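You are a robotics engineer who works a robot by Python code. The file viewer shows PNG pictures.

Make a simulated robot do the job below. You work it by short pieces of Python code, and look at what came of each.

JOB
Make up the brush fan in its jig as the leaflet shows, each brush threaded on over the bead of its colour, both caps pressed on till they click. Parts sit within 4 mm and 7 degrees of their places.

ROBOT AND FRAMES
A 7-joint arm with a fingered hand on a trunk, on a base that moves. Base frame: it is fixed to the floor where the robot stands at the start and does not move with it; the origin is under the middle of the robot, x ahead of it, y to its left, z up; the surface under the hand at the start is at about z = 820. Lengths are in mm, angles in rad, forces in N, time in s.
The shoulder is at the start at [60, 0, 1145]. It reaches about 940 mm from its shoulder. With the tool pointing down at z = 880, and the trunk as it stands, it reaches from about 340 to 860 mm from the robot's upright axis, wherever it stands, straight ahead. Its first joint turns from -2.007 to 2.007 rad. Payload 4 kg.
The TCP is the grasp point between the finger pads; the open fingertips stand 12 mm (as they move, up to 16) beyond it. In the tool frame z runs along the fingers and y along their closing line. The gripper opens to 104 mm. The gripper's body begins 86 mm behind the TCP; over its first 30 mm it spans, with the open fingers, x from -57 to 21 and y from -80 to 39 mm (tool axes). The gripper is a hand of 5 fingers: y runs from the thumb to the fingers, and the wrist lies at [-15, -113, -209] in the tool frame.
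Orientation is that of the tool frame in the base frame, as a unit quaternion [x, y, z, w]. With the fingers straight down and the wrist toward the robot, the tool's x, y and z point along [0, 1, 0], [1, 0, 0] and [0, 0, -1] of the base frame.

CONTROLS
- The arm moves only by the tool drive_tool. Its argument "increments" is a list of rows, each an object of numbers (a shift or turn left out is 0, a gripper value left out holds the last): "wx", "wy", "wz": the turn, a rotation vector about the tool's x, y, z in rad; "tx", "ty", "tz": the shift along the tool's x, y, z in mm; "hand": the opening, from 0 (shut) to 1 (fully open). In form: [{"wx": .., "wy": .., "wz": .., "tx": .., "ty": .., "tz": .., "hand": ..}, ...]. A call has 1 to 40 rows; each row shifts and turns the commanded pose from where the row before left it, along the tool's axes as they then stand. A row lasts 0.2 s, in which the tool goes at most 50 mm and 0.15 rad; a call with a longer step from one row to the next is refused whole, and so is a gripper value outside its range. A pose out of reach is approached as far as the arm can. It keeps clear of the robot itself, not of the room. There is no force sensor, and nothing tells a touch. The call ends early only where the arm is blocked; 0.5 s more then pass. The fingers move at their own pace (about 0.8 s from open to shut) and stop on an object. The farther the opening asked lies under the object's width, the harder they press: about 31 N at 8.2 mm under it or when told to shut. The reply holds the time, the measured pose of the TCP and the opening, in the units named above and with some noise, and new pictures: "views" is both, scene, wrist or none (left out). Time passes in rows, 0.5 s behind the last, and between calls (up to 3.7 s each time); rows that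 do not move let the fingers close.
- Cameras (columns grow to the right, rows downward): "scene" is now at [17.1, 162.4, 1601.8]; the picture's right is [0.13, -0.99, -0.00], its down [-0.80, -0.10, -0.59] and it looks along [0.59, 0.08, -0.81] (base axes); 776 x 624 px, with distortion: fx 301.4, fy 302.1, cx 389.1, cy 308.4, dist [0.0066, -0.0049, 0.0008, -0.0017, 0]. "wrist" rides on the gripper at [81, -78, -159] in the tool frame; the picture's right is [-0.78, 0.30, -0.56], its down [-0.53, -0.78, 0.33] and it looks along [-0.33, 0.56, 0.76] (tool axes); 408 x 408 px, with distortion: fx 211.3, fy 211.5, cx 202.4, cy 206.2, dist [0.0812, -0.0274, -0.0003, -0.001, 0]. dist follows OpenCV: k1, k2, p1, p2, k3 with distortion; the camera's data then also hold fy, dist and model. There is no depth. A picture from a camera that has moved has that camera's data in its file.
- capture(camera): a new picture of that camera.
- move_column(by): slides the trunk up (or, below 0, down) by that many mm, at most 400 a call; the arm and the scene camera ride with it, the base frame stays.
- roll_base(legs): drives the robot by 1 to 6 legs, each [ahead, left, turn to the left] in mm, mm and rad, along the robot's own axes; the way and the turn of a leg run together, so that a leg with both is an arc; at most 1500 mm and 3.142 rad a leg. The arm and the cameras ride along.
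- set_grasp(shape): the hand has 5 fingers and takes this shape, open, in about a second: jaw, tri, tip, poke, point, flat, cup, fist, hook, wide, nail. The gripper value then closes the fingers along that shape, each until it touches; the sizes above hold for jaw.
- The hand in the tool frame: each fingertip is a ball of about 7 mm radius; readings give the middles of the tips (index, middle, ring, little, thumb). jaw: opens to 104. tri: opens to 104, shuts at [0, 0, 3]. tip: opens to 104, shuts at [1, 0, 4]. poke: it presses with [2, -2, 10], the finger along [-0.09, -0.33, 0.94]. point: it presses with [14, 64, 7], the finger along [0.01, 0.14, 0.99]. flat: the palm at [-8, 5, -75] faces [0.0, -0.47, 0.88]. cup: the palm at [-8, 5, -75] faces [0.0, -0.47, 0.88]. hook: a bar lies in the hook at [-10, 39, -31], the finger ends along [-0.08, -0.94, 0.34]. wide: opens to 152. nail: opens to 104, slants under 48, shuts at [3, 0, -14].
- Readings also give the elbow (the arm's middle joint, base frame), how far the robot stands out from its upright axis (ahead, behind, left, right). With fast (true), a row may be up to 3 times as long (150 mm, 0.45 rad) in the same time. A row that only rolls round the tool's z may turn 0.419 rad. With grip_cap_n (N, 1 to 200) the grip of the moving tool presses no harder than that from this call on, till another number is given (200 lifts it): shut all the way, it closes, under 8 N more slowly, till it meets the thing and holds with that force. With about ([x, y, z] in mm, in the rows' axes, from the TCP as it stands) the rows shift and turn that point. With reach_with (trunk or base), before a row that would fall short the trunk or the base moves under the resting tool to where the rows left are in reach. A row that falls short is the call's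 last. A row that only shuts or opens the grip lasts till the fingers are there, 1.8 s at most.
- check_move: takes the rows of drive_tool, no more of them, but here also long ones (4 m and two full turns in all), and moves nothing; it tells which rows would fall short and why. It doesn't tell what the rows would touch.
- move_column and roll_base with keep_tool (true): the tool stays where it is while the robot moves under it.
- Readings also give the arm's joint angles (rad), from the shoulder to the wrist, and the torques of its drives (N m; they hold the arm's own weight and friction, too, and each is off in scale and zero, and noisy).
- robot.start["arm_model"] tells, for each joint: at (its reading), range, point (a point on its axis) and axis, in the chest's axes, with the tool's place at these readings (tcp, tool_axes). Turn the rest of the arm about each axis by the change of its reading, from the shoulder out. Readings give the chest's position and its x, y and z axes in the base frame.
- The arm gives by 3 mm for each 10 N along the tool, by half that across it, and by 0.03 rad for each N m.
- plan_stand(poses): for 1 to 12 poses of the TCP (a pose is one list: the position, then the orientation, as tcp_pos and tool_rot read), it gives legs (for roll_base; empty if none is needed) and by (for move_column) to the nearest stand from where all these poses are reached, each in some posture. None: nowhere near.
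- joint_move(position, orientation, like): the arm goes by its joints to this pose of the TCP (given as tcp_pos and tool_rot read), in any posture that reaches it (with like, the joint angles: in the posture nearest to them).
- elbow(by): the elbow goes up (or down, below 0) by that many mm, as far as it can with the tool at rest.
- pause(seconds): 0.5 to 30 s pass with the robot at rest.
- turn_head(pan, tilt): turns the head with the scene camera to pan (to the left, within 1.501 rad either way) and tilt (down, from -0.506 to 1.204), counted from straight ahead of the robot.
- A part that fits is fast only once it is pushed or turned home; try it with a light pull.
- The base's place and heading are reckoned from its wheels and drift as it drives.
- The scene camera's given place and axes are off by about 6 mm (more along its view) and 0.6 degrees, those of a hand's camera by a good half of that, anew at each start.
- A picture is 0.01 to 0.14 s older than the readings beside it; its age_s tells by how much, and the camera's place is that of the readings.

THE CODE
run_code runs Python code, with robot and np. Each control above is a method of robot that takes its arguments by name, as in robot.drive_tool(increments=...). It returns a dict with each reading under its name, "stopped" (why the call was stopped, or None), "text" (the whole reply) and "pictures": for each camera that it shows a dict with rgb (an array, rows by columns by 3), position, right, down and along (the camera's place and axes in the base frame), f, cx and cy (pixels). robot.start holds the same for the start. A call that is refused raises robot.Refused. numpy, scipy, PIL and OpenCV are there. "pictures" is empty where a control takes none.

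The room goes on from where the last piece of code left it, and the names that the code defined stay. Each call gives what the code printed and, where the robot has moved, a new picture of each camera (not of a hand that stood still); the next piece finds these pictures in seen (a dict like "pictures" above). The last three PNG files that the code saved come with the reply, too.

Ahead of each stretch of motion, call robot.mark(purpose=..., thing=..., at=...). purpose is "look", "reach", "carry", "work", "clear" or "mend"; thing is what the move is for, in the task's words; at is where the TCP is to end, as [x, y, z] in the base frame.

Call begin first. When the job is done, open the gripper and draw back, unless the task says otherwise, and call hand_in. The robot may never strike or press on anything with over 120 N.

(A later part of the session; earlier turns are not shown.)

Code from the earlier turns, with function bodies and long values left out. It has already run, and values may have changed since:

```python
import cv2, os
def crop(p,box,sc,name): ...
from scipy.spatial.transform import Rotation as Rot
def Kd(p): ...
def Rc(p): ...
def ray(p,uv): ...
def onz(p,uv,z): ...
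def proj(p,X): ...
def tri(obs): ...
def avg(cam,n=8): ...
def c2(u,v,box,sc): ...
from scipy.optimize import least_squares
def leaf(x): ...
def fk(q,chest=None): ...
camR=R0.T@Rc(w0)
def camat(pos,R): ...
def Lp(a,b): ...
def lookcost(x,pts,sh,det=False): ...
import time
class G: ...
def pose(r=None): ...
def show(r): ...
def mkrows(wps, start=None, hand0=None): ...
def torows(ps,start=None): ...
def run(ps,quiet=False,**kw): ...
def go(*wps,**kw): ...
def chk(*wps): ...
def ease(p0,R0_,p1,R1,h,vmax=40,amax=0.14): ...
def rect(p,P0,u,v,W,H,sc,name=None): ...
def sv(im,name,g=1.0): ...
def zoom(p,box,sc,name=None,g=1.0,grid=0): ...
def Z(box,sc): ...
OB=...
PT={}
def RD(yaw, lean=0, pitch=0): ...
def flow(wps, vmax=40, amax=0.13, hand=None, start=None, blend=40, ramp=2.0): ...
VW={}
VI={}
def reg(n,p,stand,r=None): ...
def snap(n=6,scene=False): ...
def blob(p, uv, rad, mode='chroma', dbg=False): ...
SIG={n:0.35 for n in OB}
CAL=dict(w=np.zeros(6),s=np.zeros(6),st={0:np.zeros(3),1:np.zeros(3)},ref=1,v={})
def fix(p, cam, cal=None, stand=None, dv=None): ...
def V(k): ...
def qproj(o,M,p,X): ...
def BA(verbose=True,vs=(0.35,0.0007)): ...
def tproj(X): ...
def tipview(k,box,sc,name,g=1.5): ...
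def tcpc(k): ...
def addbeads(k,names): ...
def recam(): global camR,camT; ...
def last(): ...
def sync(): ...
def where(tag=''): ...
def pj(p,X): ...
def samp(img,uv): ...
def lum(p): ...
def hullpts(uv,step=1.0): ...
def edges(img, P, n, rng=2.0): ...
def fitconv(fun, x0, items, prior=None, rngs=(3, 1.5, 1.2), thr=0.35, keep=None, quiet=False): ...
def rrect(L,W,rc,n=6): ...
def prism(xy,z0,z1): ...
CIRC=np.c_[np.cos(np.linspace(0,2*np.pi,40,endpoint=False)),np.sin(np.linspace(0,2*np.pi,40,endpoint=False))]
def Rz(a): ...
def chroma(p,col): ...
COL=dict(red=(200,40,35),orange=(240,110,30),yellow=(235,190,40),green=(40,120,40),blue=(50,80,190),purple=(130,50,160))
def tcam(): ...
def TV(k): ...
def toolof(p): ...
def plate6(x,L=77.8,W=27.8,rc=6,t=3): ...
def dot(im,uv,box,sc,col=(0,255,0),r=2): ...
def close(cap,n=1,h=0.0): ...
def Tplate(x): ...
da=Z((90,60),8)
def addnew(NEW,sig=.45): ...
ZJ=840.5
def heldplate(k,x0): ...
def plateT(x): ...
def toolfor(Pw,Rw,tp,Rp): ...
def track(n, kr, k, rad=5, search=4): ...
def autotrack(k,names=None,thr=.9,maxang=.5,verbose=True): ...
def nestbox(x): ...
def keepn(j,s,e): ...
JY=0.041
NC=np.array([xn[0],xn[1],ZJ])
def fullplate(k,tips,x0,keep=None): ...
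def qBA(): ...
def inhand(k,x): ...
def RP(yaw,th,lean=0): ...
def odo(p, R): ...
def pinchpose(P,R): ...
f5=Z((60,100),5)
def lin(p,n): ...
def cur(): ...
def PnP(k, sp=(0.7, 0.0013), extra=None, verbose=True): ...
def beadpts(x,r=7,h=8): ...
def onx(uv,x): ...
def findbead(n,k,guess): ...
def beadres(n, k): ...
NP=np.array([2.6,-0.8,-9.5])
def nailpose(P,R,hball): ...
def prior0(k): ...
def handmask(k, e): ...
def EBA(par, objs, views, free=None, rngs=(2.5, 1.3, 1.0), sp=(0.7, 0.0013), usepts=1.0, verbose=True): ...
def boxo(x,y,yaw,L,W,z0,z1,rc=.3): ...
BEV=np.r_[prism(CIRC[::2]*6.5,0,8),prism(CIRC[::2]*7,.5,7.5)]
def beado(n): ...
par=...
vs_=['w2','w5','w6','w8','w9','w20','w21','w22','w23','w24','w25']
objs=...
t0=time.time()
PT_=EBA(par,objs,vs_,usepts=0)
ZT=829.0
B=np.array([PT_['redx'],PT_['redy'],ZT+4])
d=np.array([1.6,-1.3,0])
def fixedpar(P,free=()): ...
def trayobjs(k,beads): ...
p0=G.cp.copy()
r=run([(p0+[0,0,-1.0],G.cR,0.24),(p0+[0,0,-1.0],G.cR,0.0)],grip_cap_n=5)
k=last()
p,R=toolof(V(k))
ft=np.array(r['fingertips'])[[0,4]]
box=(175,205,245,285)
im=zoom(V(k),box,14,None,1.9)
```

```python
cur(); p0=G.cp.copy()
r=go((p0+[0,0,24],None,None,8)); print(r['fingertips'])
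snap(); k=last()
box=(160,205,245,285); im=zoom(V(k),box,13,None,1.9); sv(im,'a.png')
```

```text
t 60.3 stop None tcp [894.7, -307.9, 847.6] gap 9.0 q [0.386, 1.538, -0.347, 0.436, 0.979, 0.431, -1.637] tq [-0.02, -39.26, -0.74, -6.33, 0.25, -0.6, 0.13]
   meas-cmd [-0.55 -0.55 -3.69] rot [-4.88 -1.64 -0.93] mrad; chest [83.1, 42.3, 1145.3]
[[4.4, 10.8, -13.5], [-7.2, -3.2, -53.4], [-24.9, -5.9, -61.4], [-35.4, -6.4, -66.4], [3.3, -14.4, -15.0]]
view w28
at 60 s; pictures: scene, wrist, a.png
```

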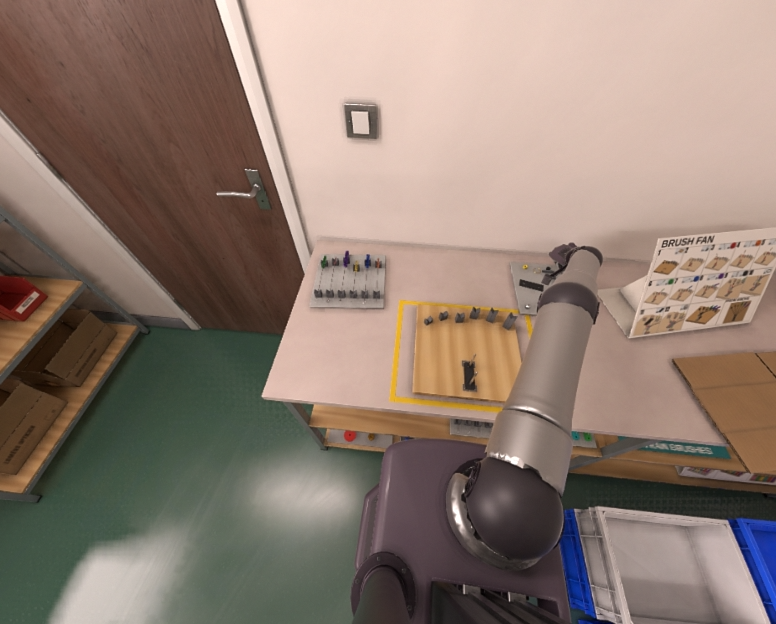

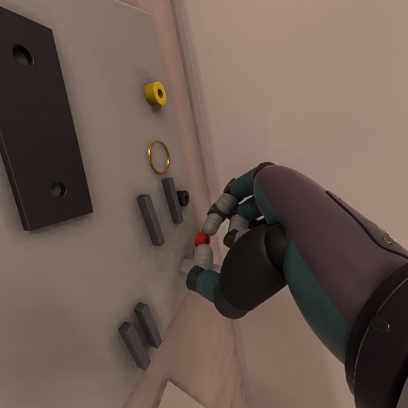

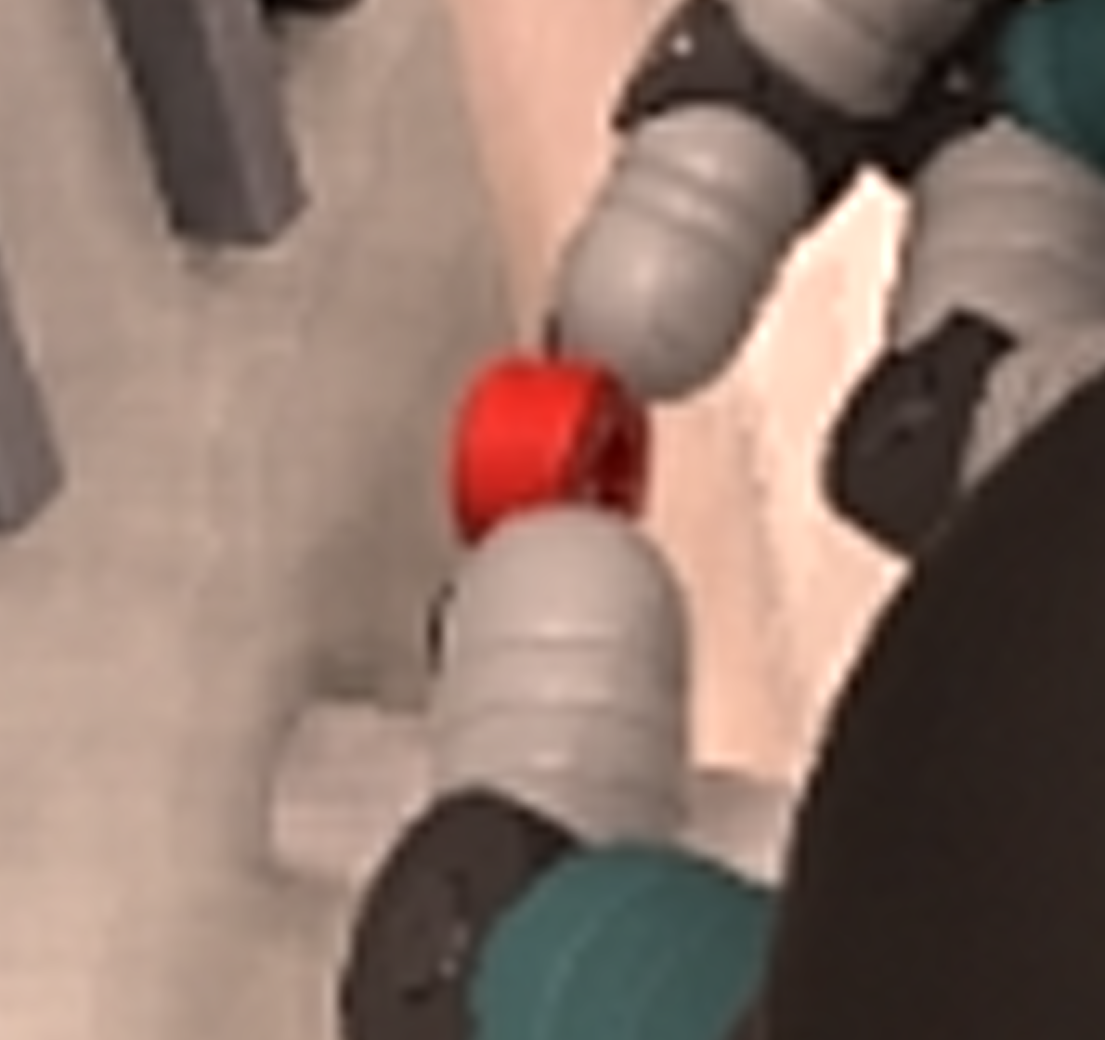

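```python
def frame(a):
    a=np.array(a,float)/np.linalg.norm(a); u=np.cross([0,1.,0],a); u/=np.linalg.norm(u); return np.array([u,np.cross(a,u),a]).T
def axis(th,le):
    # bead's up axis in the tool frame; th: pitch of the hand at which it stands upright; le: tilt toward +y
    return np.array([-np.sin(th)*np.cos(le),np.sin(le),-np.cos(th)*np.cos(le)])
def hb(x,pts): return pts@frame(axis(x[3],x[4])).T+x[:3]
BEVc=BEV-[0,0,4]
def thumbclear(k,e,m=1.0):
    ft=np.array(VI[k]['r']['fingertips'][4]); b=tproj(ft)[0]; rr=np.linalg.norm(tproj(ft+camR[:,0]*8)[0]-b)
    q=np.array([b[0]-2,b[1]+25]); t=np.clip((e-b)@(q-b)/((q-b)@(q-b)),0,1); return np.linalg.norm(e-b-t[:,None]*(q-b),axis=1)>rr+m
def heldbead(k,n,x0,pr,hole=None,crease=None,show=True,name='a.png'):
    T=TV(k); im=lin(T,n); x=np.array(x0,float); x00=x.copy()
    for rg in (3,1.5,1.0):
        Q,nn=hullpts(pj(T,hb(x,BEVc)),.7); e,g=edges(im,Q,nn,rg); ok=(g>.35*np.percentile(g,80))&thumbclear(k,e); e,nn=e[ok],nn[ok]
        def f(x):
            r=[((e*nn).sum(1)-(nn@pj(T,hb(x,BEVc)).T).max(1))/.4,(x-x00)/pr]
            if hole is not None: r.append((pj(T,hb(x,np.array([[0,0,4.]])))[0]-hole)/.2)
            return np.concatenate(r)
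        x=least_squares(f,x,loss='soft_l1',x_scale=pr).x
    if show:
        c=pj(T,x[:3])[0].round().astype(int); box=(c[0]-15,c[1]-15,c[0]+15,c[1]+15); a=zoom(T,box,28,None,1.9,5); b=a.copy()
        dot(b,pj(T,hb(x,np.r_[prism(CIRC*6.8,-3.8,3.8),prism(CIRC*3,4,4)])),box,28,r=2); dot(b,e,box,28,(0,0,255),2); sv(np.hstack([a,b]),name); print('box',box)
    print('bead in hand',x[:3],'pitch,lean deg',np.degrees(x[3:]))
    return x
xb=heldbead('w28','red',[2,-1,-9,.6,0],np.array([4,.4,4,.4,.3]))
```

```text
box (np.int64(187), np.int64(226), np.int64(217), np.int64(256))
bead in hand [ 3.67 -0.93 -8.6 ] pitch,lean deg [32.68  1.73]
at 60 s; pictures: a.png
```

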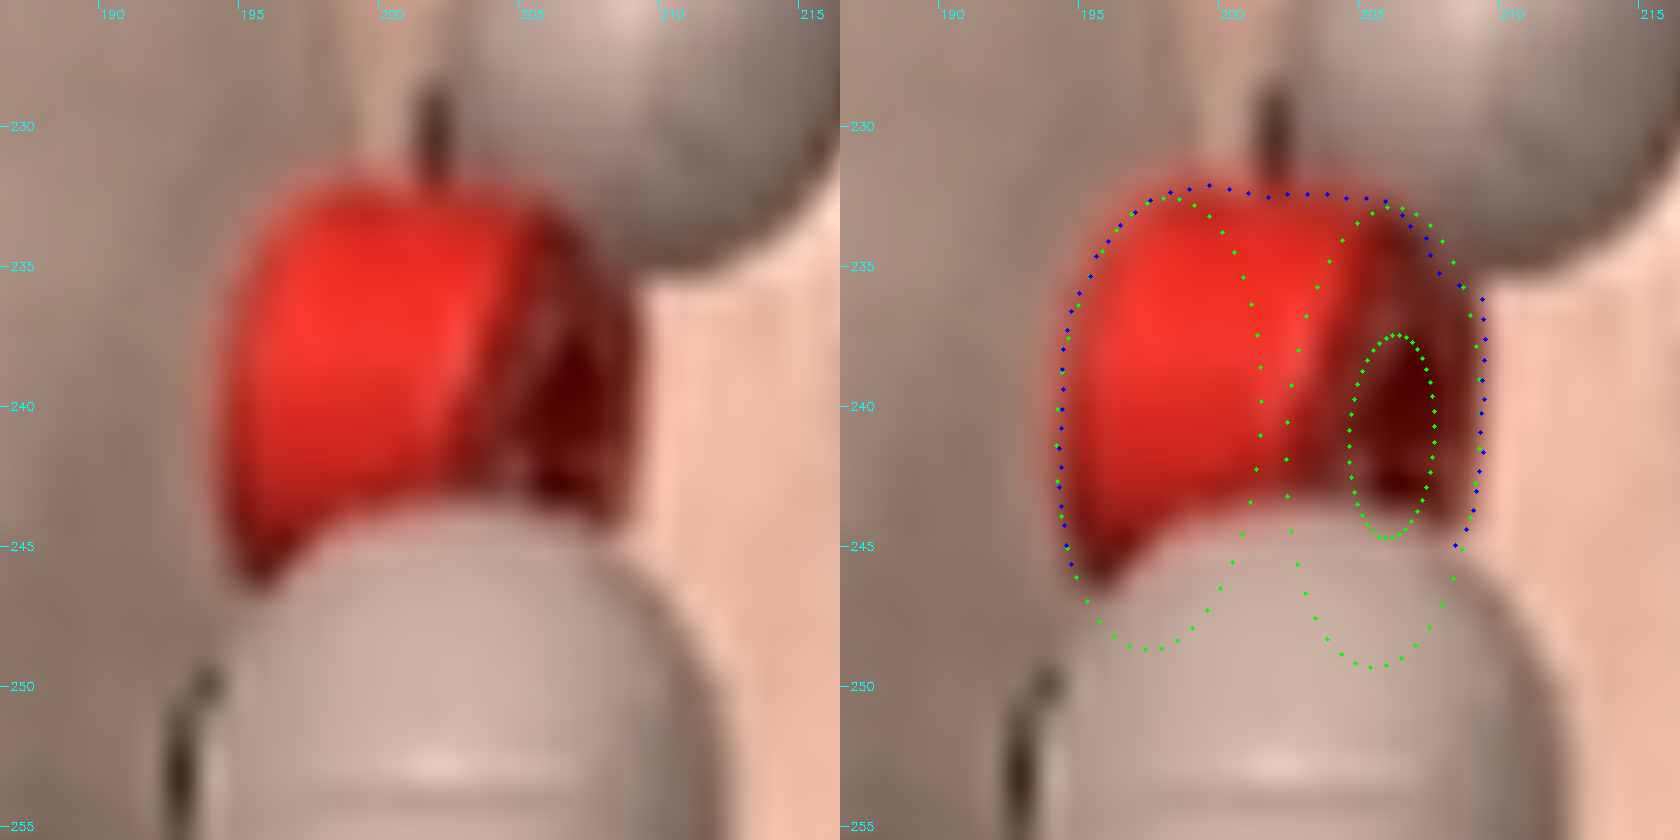

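```python
def posefor(Pw,yaw,x,pt=None):
    # tool pose that holds the thing (centre x[:3], up axis by x[3:5]) upright with its centre at Pw
    R0_=RP(yaw,x[3]); a=R0_@axis(x[3],x[4]); c=np.cross(a,[0,0,1.]); R=Rot.from_rotvec(c/(np.linalg.norm(c)+1e-12)*np.arcsin(np.linalg.norm(c))).as_matrix()@R0_
    return np.array(Pw)-R@(x[:3] if pt is None else pt),R
PF=np.array([480.1,22.25,917.7]); PT['postF']=PF.copy(); SIG['postF']=.25
G.cp,G.cR=toolof(V('w28')); p0=G.cp.copy()
p1,R1=posefor(PF+[8,-8,45],np.radians(8),xb); p2,R2=posefor(PF+[0,0,10],np.radians(-18),xb)
chk((p1,R1),(p2,R2))
robot.mark(purpose='carry',thing='red bead',at=posefor(PF+[0,0,-15],np.radians(-18),xb)[0].round().tolist())
r=run(flow([(p0+[-3,3,45],None),(p0+[-40,25,100],None),((600,-70,975),RP(.22,.58)),(p1,R1)],vmax=36,blend=30)); print(r['fingertips'])
snap(scene=True); k=last(); autotrack(k,maxang=.8); xb=heldbead(k,'red',xb,np.array([4,.3,4,.4,.3]),name='b.png')
zoom(VW[k],(0,0,300,408),3.4,'a.png',1.5,20);
```

```text
every row is in reach
fingertips at the last pose, as now bent (base frame): [[493.0, 23.0, 932.0], [482.0, 38.0, 972.0], [475.0, 29.0, 987.0], [472.0, 24.0, 998.0], [469.0, 30.0, 933.0]]
t 65.4 stop None tcp [490.9, 10.3, 957.7] gap 7.2 q [0.654, 0.564, 0.937, 2.496, 0.99, -0.998, -1.426] tq [0.12, -13.61, 1.65, -2.21, -0.63, -0.74, 0.01]
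   meas-cmd [0.64 3.56 0.23] rot [ 1.97 -1.04  5.31] mrad; chest [81.8, 43.2, 1146.8]
[[4.1, 8.7, -13.3], [-7.2, -3.2, -53.4], [-25.5, -5.1, -62.5], [-35.4, -6.4, -66.4], [3.0, -14.0, -14.1]]
view w29
w29 [('tpA', 0.94, array([-0.5, -0.9])), ('jigFL', 0.9, array([0.8, 2.4])), ('tNRi', 0.97, array([-0.4,  0.4])), ('r3fL', 0.99, array([-0.1,  0.2])), ('r3fR', 0.98, array([-0.4, -0.1])), ('r4fL', 0.97, array([-0.1,  0.1])), ('r4fR', 0.99, array([-0.1,  0.3])), ('r4tRf', 0.97, array([-0.3,  0. ])), ('r4tLf', 0.94, array([-0.4, -0.8])), ('r5fL', 0.97, array([0.1, 0.1]))]
box (np.int64(184), np.int64(227), np.int64(214), np.int64(257))
bead in hand [ 3.77 -1.03 -4.86] pitch,lean deg [ 10.75 -16.96]
at 65 s; pictures: scene, wrist, b.png, a.png
```

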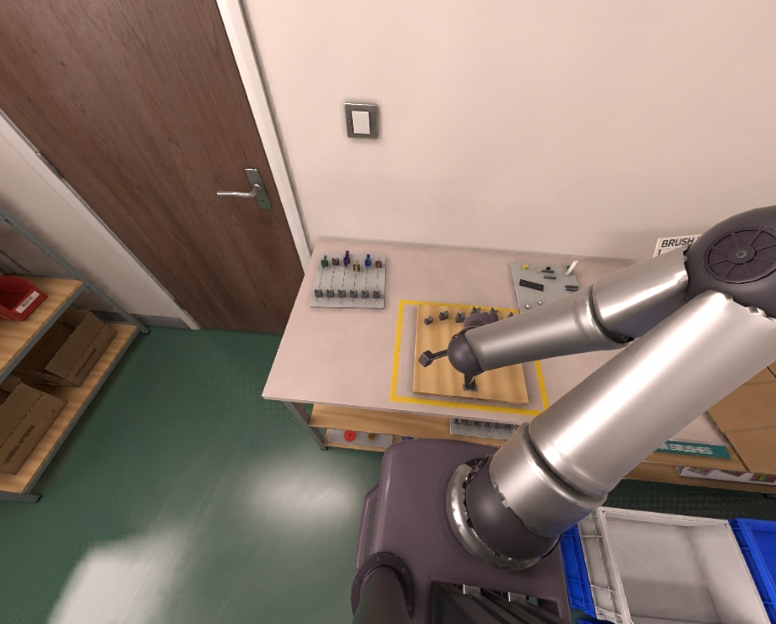

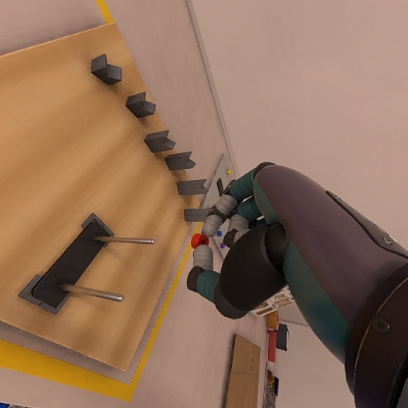

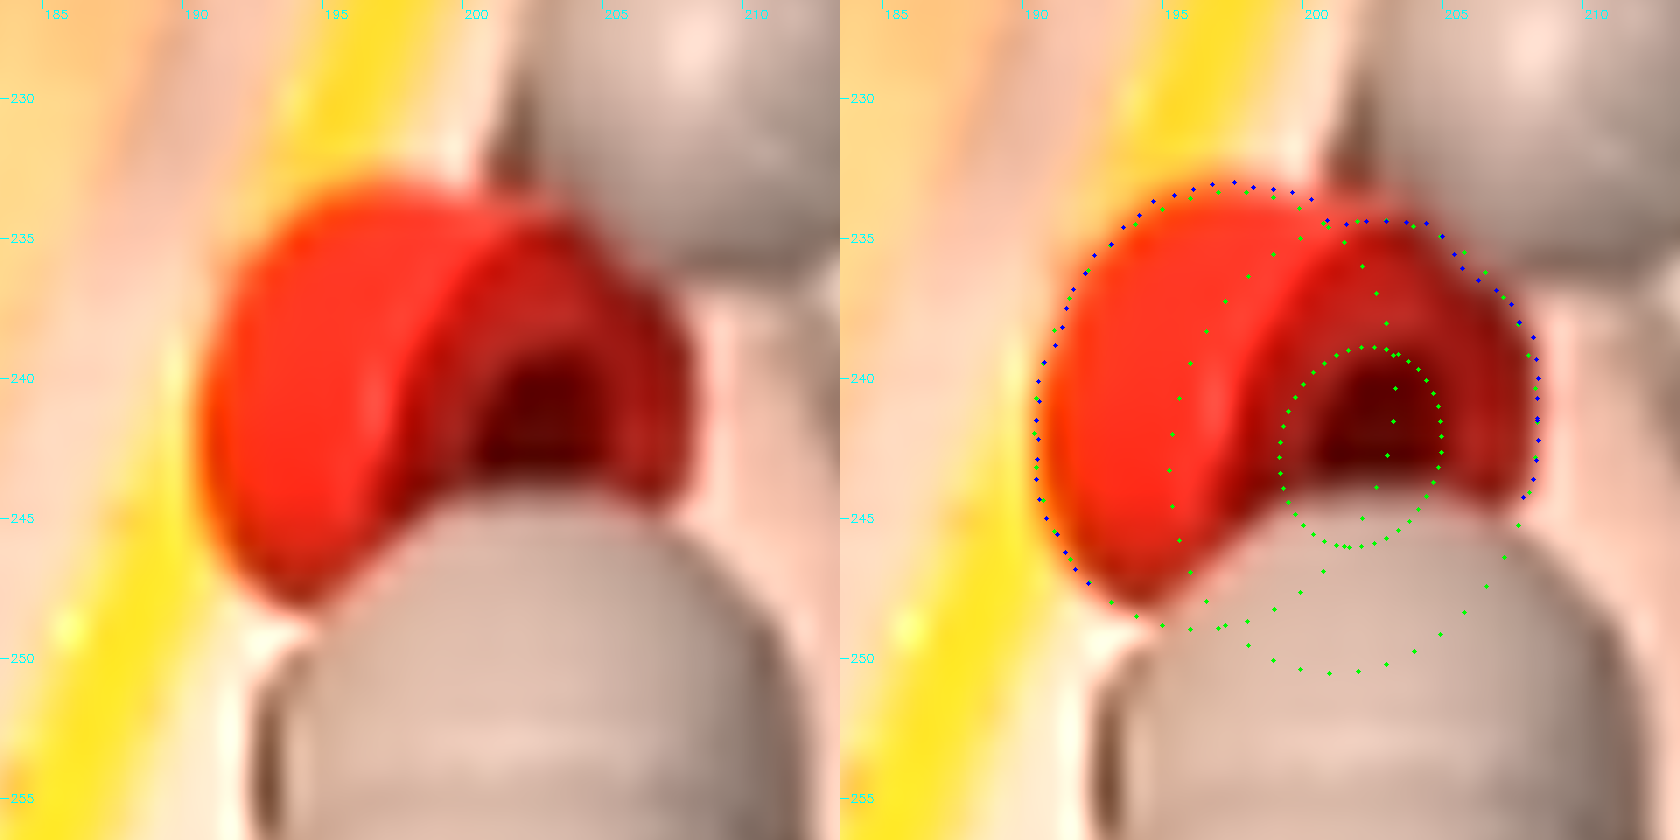

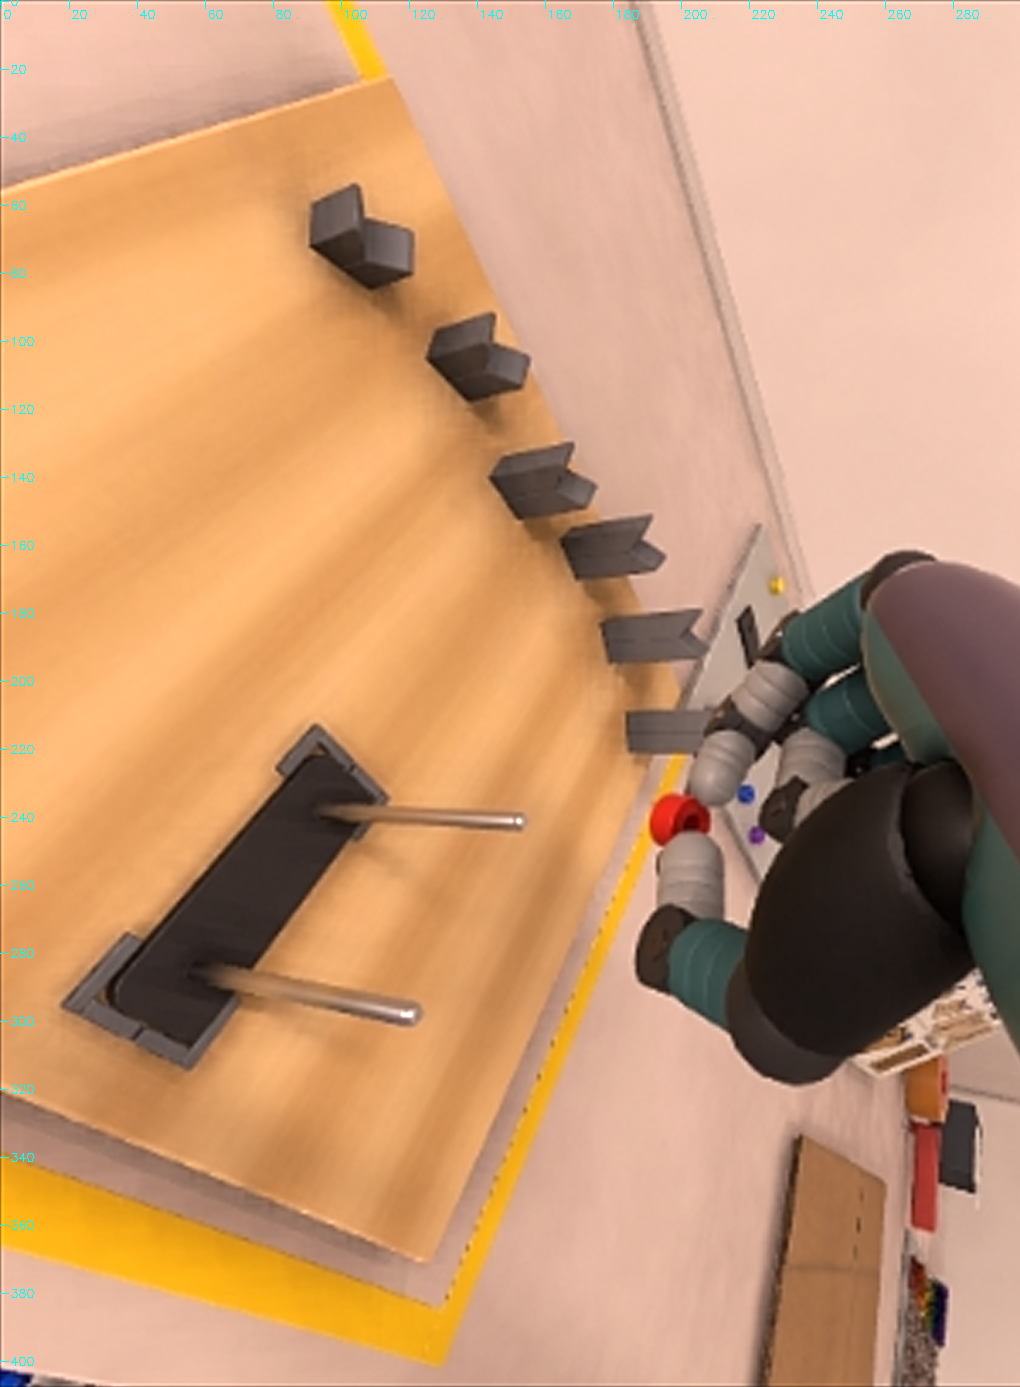

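```python
def heldbead(k,n,x0,pr,hole=None,crease=None,show=True,name='a.png',extra=None):
    T=TV(k); im=lin(T,n); x=np.array(x0,float); x00=x.copy()
    for rg in (3,1.5,1.0):
        Q,nn=hullpts(pj(T,hb(x,BEVc)),.7); e,g=edges(im,Q,nn,rg); ok=(g>.35*np.percentile(g,80))&thumbclear(k,e); e,nn=e[ok],nn[ok]
        def f(x):
            r=[((e*nn).sum(1)-(nn@pj(T,hb(x,BEVc)).T).max(1))/.5,(x-x00)/pr]
            if hole is not None: r.append((pj(T,hb(x,np.array([[0,0,4.]])))[0]-hole)/[.15,.4])
            for pts_,rad,z_ in (crease or []):
                C_=pj(T,hb(x,np.c_[CIRC*rad,np.full(40,z_)])).astype(np.float32); r.append(np.array([cv2.pointPolygonTest(C_,(float(a),float(b)),True) for a,b in pts_])/.2)
            return np.concatenate(r)
        x=least_squares(f,x,loss='soft_l1',x_scale=pr,diff_step=None,jac=lambda x:np.array([(f(x+d)-f(x-d))/(2*d.sum()) for d in np.diag([.03,.03,.03,.005,.005])]).T).x
    if show:
        c=pj(T,x[:3])[0].round().astype(int); box=(int(c[0])-15,int(c[1])-15,int(c[0])+15,int(c[1])+15); a=zoom(T,box,28,None,1.9,5); b=a.copy()
        dot(b,pj(T,hb(x,np.r_[prism(CIRC*6.8,-3.8,3.8),prism(CIRC*3,4,4)])),box,28,r=2); dot(b,e,box,28,(0,0,255),2); sv(np.hstack([a,b]),name); print('box',box)
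    print('bead in hand',x[:3],'pitch,lean deg',np.degrees(x[3:]))
    return x
q=Z((184,227),28)
xb=heldbead('w29','red',[3.7,-1.8,-5,.3,-.2],np.array([4,.3,4,.4,.3]),crease=[([q(372,470),q(388,390),q(420,315),q(470,252)],6.8,3.8),([q(462,450),q(482,375),q(545,335),q(598,400),q(597,450)],3,4)],name='b.png')
zoom(VW['w29'],(10,205,170,320),9,'a.png',1.6,10);
```

```text
box (184, 227, 214, 257)
bead in hand [ 4.56 -1.82 -6.35] pitch,lean deg [ 19.75 -12.16]
at 65 s; pictures: b.png, a.png
```

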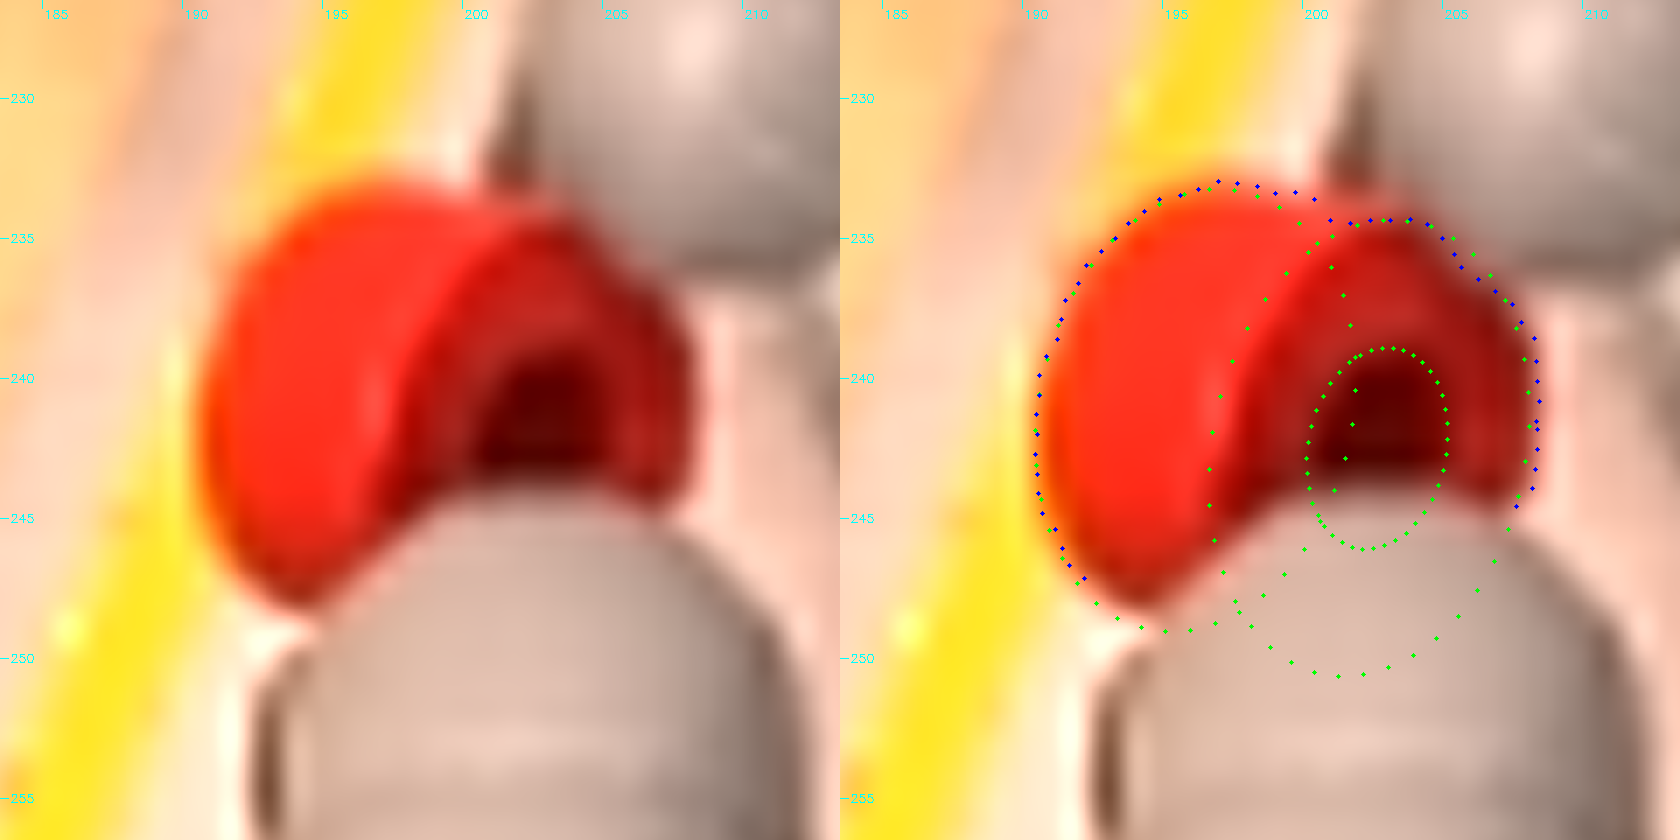

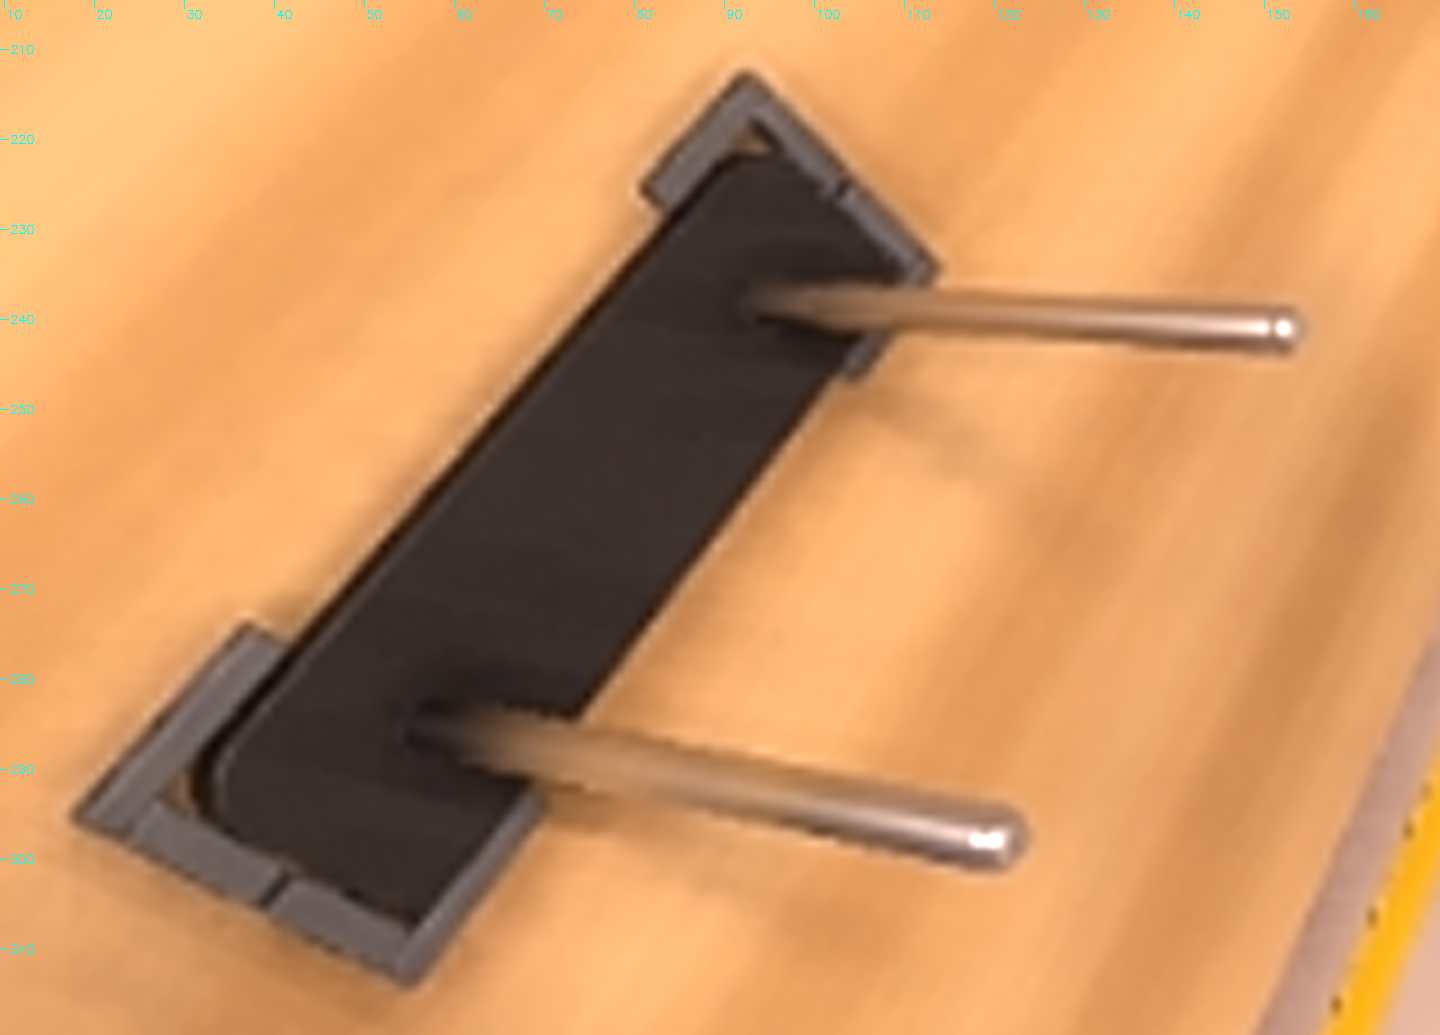

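```python
for n in ['tpA','jigFL']: OB[n].pop('w29',None)
pf=Z((10,205),9); OB['postF']=dict(w29=pf(1282,330)); OB['postN']['w29']=pf(994,838)
p=V('w13'); rs=[]
for a,b in [((256,629),(370,641)),((497,697),(594,733)),((676,842),(765,891)),((868,890),(935,953))]:
    X=onz(p,[da(*a),da(*b)],ZJ); d=X[0]-X[1]; yaw=np.arctan2(d[1],d[0])-np.pi/2; rs.append(np.r_[X.mean(0)[:2]+6.5*np.array([np.cos(yaw),np.sin(yaw)]),yaw])
rs+=[np.array([648.2,-46,-.39]),np.array([630,-95,-.66])]; print(np.array(rs))
JP=dict(zj=(ZJ,3),bias=(0,.3),nx=(456,3),ny=(20.8,3),na=(.042,.03),nL=(86.3,2),nW=(36.1,2),nH=(2.6,1),rW=(22,2),rT=(13,2),px=(455.1,3),py=(21.2,3),pa=(.041,.03),pH=(77.3,3),pr=(2.5,.3),ps=(25,.5),
        jx=(541,4),jy=(24,4),ja=(.036,.02),jL=(289,4),jW=(298,4))
for i,(q_,H) in enumerate(zip(rs,[17,27,36,45,53,62])): JP.update({'r%dx'%i:(q_[0],4),'r%dy'%i:(q_[1],4),'r%da'%i:(q_[2],.1),'r%dh'%i:(H,4)})
SPH=np.array([[np.cos(a)*np.cos(b),np.sin(a)*np.cos(b),np.sin(b)] for a in np.linspace(0,2*np.pi,24,endpoint=False) for b in np.linspace(0,np.pi/2,6)])
def posttip(P,s): return np.array([P['px']+s*P['ps']*np.cos(P['pa']),P['py']+s*P['ps']*np.sin(P['pa']),P['zj']+P['pH']])
def posto(s): return lambda P:np.r_[SPH*P['pr'],np.c_[CIRC*P['pr'],np.full(40,-60.)]]+posttip(P,s)
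def keeppost(s,zmin=40):
    def f(k,c,e):
        P={n:v[0] for n,v in JP.items()}; a,b=pj(c,[posttip(P,s),posttip(P,s)-[0,0,zmin]]); return ((e-b)@(a-b))>0
    return f
def keepnest(k,c,e):
    X=(onz(c,e,ZJ+1).reshape(-1,3)-NC)@Rz(JY); ok=np.abs(X[:,0])>31
    P={n:v[0] for n,v in JP.items()}
    for s in(-1,1):
        a,b=pj(c,[posttip(P,s),posttip(P,s)-[0,0,75]]); t=np.clip((e-b)@(a-b)/((a-b)@(a-b)),0,1); ok&=np.linalg.norm(e-b-t[:,None]*(a-b),axis=1)>4
    if k in('w13','w14'): ok&=(X[:,1]>3)|(X[:,0]<-39)
    return ok
def keepboard(k,c,e):
    X=(onz(c,e,ZJ).reshape(-1,3)-[541,24,ZJ])@Rz(.036); cc=(c['position']-[541,24,ZJ])@Rz(.036)
    return ((X[:,0]<-140)&(cc[0]>-140))|((X[:,1]>145)&(cc[1]<145)&(X[:,0]<110))|((X[:,1]<-145)&(cc[1]>-145)&(X[:,0]<40))
def rest(i): return lambda P:boxo(P['r%dx'%i],P['r%dy'%i],P['r%da'%i],P['rT'],P['rW'],P['zj'],P['zj']+P['r%dh'%i])
def keeprest(i):
    def f(k,c,e):
        P={n:v[0] for n,v in JP.items()}; o=np.array([P['r%dx'%i],P['r%dy'%i],P['zj']+P['r%dh'%i]]); Rr_=Rz(P['r%da'%i]); ok=np.ones(len(e),bool)
        hull=cv2.convexHull(pj(c,np.array([[x,y,0] for x in(-7.5,7.5) for y in(-9,9)])@Rr_.T+o).astype(np.float32))
        return np.array([cv2.pointPolygonTest(hull,(float(a),float(b)),True)<-.7 for a,b in e])
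    return f
dark=lambda p:-lum(p); wood=lambda p:p['rgbf'][...,0]-p['rgbf'][...,2]
def jigobjs(vs,postv=None,rests=range(6),posts=(-1,1)):
    return [(lambda P:boxo(P['nx'],P['ny'],P['na'],P['nL'],P['nW'],P['zj'],P['zj']+P['nH']),dark,vs,keepnest),(lambda P:boxo(P['jx'],P['jy'],P['ja'],P['jL'],P['jW'],P['zj']-.1,P['zj']),wood,vs,keepboard)]+[(rest(i),dark,vs,keeprest(i)) for i in rests]+[(posto(s),dark,vs if postv is None else postv,keeppost(s)) for s in posts]
def showE(k,views,name,box=(0,0,408,408),sc=3.3):
    im=zoom(VW[k],box,sc,None,1.5)
    for i,j,e,n,w in G.EE:
        if views[j]==k: dot(im,e,box,sc,(0,255,0),1)
    sv(im,name)
JV=['w0','w12','w13','w14','w18','w19','w29']
t0=time.time(); JG=EBA(JP,jigobjs(JV,['w19','w29']),JV,usepts=0,rngs=(3,2,1.2)); print(time.time()-t0); showE('w29',JV,'a.png',(0,0,300,408))
print(posttip(JG,1),posttip(JG,-1),pj(V('w29'),[posttip(JG,1),posttip(JG,-1)]),OB['postF'],OB['postN'],pj(V('w19'),[posttip(JG,-1)]))
```

```text
[[612.33 141.79   0.74]
 [634.02  97.69   0.42]
 [631.01  49.26   0.2 ]
 [651.79   4.75  -0.11]
 [648.2  -46.    -0.39]
 [630.   -95.    -0.66]]
{'zj': 839.311, 'bias': 0.076, 'nx': 455.146, 'ny': 22.495, 'na': 0.06, 'nL': 86.657, 'nW': 35.932, 'nH': 2.757, 'rW': 21.803, 'rT': 13.945, 'px': 454.598, 'py': 21.816, 'pa': 0.036, 'pH': 78.625, 'pr': 2.432, 'ps': 24.972, 'jx': 540.922, 'jy': 25.005, 'ja': 0.039, 'jL': 288.985, 'jW': 296.968, 'r0x': 613.594, 'r0y': 142.293, 'r0a': 0.744, 'r0h': 19.273, 'r1x': 635.03, 'r1y': 97.967, 'r1a': 0.416, 'r1h': 27.248, 'r2x': 632.105, 'r2y': 49.187, 'r2a': 0.201, 'r2h': 35.483, 'r3x': 652.332, 'r3y': 4.415, 'r3a': -0.11, 'r3h': 43.574, 'r4x': 647.824, 'r4y': -45.876, 'r4a': -0.363, 'r4h': 50.969, 'r5x': 629.928, 'r5y': -94.592, 'r5a': -0.704, 'r5h': 59.413}
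w0 dv [-0.05  0.06  0.45  0.1  -0.46  0.17] [ 336.77 -335.6  1138.25]
w12 dv [ 0.39 -0.55 -0.36 -0.19 -0.14  0.27] [ 735.77 -111.07 1004.89]
w13 dv [ 0.12  0.83 -0.71  0.88  0.31 -0.12] [458.4   18.86 967.18]
w14 dv [-0.89 -0.1   0.73  0.09  0.6  -0.49] [455.67  22.68 921.06]
w18 dv [-0.23 -0.84  0.05 -0.69  0.34 -0.06] [458.15  39.74 913.88]
w19 dv [ 0.07  0.07 -0.04 -0.31  0.04  0.45] [477.13  36.29 965.58]
w29 dv [ 0.27 -0.11 -0.19 -0.32 -0.14  0.  ] [490.58   7.88 956.62]
30.889636516571045
[479.55  22.71 917.94] [429.64  20.92 917.94] [[152.01 241.19]
 [120.22 297.73]] {'w29': array([152.  , 241.22])} {'w19': array([169.85, 307.65]), 'w29': array([120.  , 297.67])} [[170.03 307.65]]
at 65 s; pictures: a.png
```

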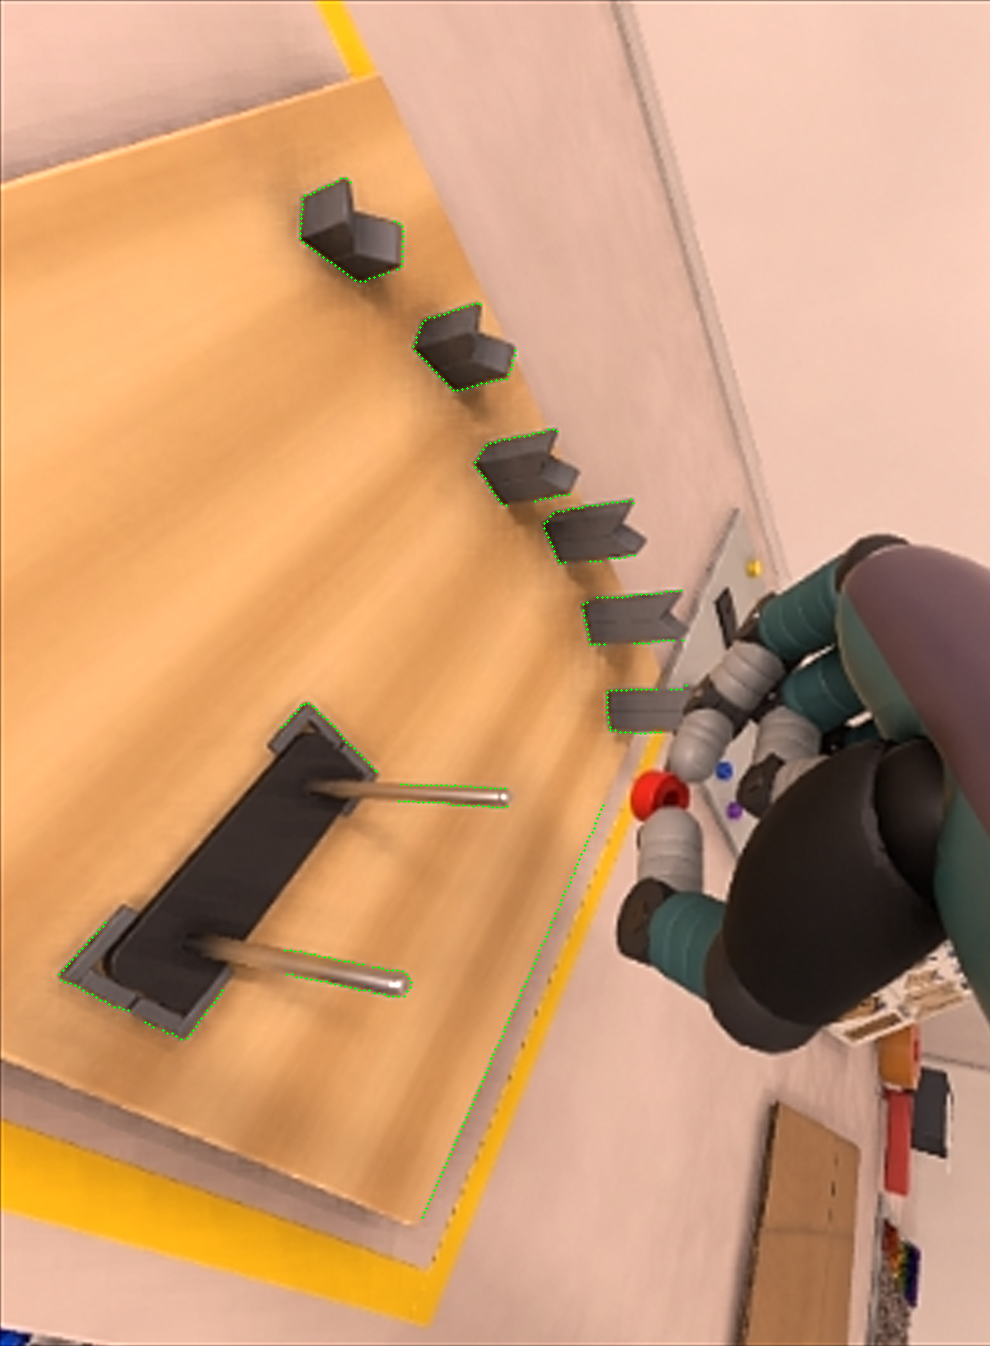

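```python
JP={n:(v,JP[n][1]) for n,v in JG.items()}; ZJ=JG['zj']; PF=posttip(JG,1); PN=posttip(JG,-1)
for n in ['postF','postN']: OB.pop(n)
def jigloc(k,posts=(-1,1),rests=range(6),free=(),extra=None):
    par=fixedpar(JG); 
    for n in free: par[n]=(JG[n],{'pa':.01}.get(n,.8))
    P=EBA(par,jigobjs([k],rests=rests,posts=posts),[k],usepts=0,verbose=False,rngs=(3,1.6,1.1)); return P
def EBA(par,objs,views,free=None,rngs=(2.5,1.3,1.0),sp=(0.7,0.0013),usepts=0,verbose=True,_E=EBA):
    fx={n:v[0] for n,v in par.items() if v[1]<=1e-3}; fr={n:v for n,v in par.items() if v[1]>1e-3}
    o2=[((lambda P,f=o[0]:f({**fx,**P})),)+tuple(o[1:]) for o in objs]
    return {**fx,**_E(fr,o2,views,rngs=rngs,sp=sp,usepts=usepts,verbose=verbose)}
cur(); p2,R2=posefor(PF+[0,0,9.8],np.radians(0),xb); print(p2); chk((p2,R2))
r=run(flow([(p2+[0,0,12],R2),(p2,R2)],vmax=14,amax=.1,blend=8),grip_cap_n=3.5); print(r['fingertips'])
snap(); k=last(); t0=time.time(); jigloc(k,rests=range(4)); print(time.time()-t0,CAL['v'][k]*[1,1,1,1e3,1e3,1e3])
p,R=toolof(V(k)); print('bead',p+R@xb[:3],'PF',PF)
box=(165,215,225,275); im=zoom(V(k),box,20,None,1.7,5); dot(im,tproj(hb(xb,np.r_[prism(CIRC*6.8,-3.8,3.8),prism(CIRC*3,4,4)])),box,20,r=1); dot(im,pj(V(k),[PF-[0,0,z] for z in range(0,30,5)]),box,20,(0,0,255),2); sv(im,'a.png')
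```

```text
[480.4   16.27 923.02]
every row is in reach
fingertips at the last pose, as now bent (base frame): [[492.0, 25.0, 933.0], [489.0, 27.0, 976.0], [490.0, 14.0, 990.0], [490.0, 5.0, 998.0], [470.0, 24.0, 938.0]]
t 67.2 stop None tcp [480.9, 17.7, 923.4] gap 7.2 q [0.712, 0.606, 0.916, 2.346, 1.381, -0.749, -1.682] tq [-0.6, -14.91, 1.95, -2.32, -0.48, -0.44, 0.1]
   meas-cmd [0.5  1.43 0.38] rot [ 1.54 -2.62 -2.15] mrad; chest [81.9, 43.1, 1146.8]
[[4.1, 8.7, -13.3], [-7.2, -3.2, -53.4], [-25.5, -5.1, -62.5], [-35.4, -6.4, -66.4], [3.0, -14.0, -14.1]]
view w30
0.20398283004760742 [ 1.37  0.85 -1.46 -5.85 -1.46 -5.56]
bead [479.76  23.04 927.61] PF [479.55  22.71 917.94]
at 67 s; pictures: scene, wrist, a.png
```

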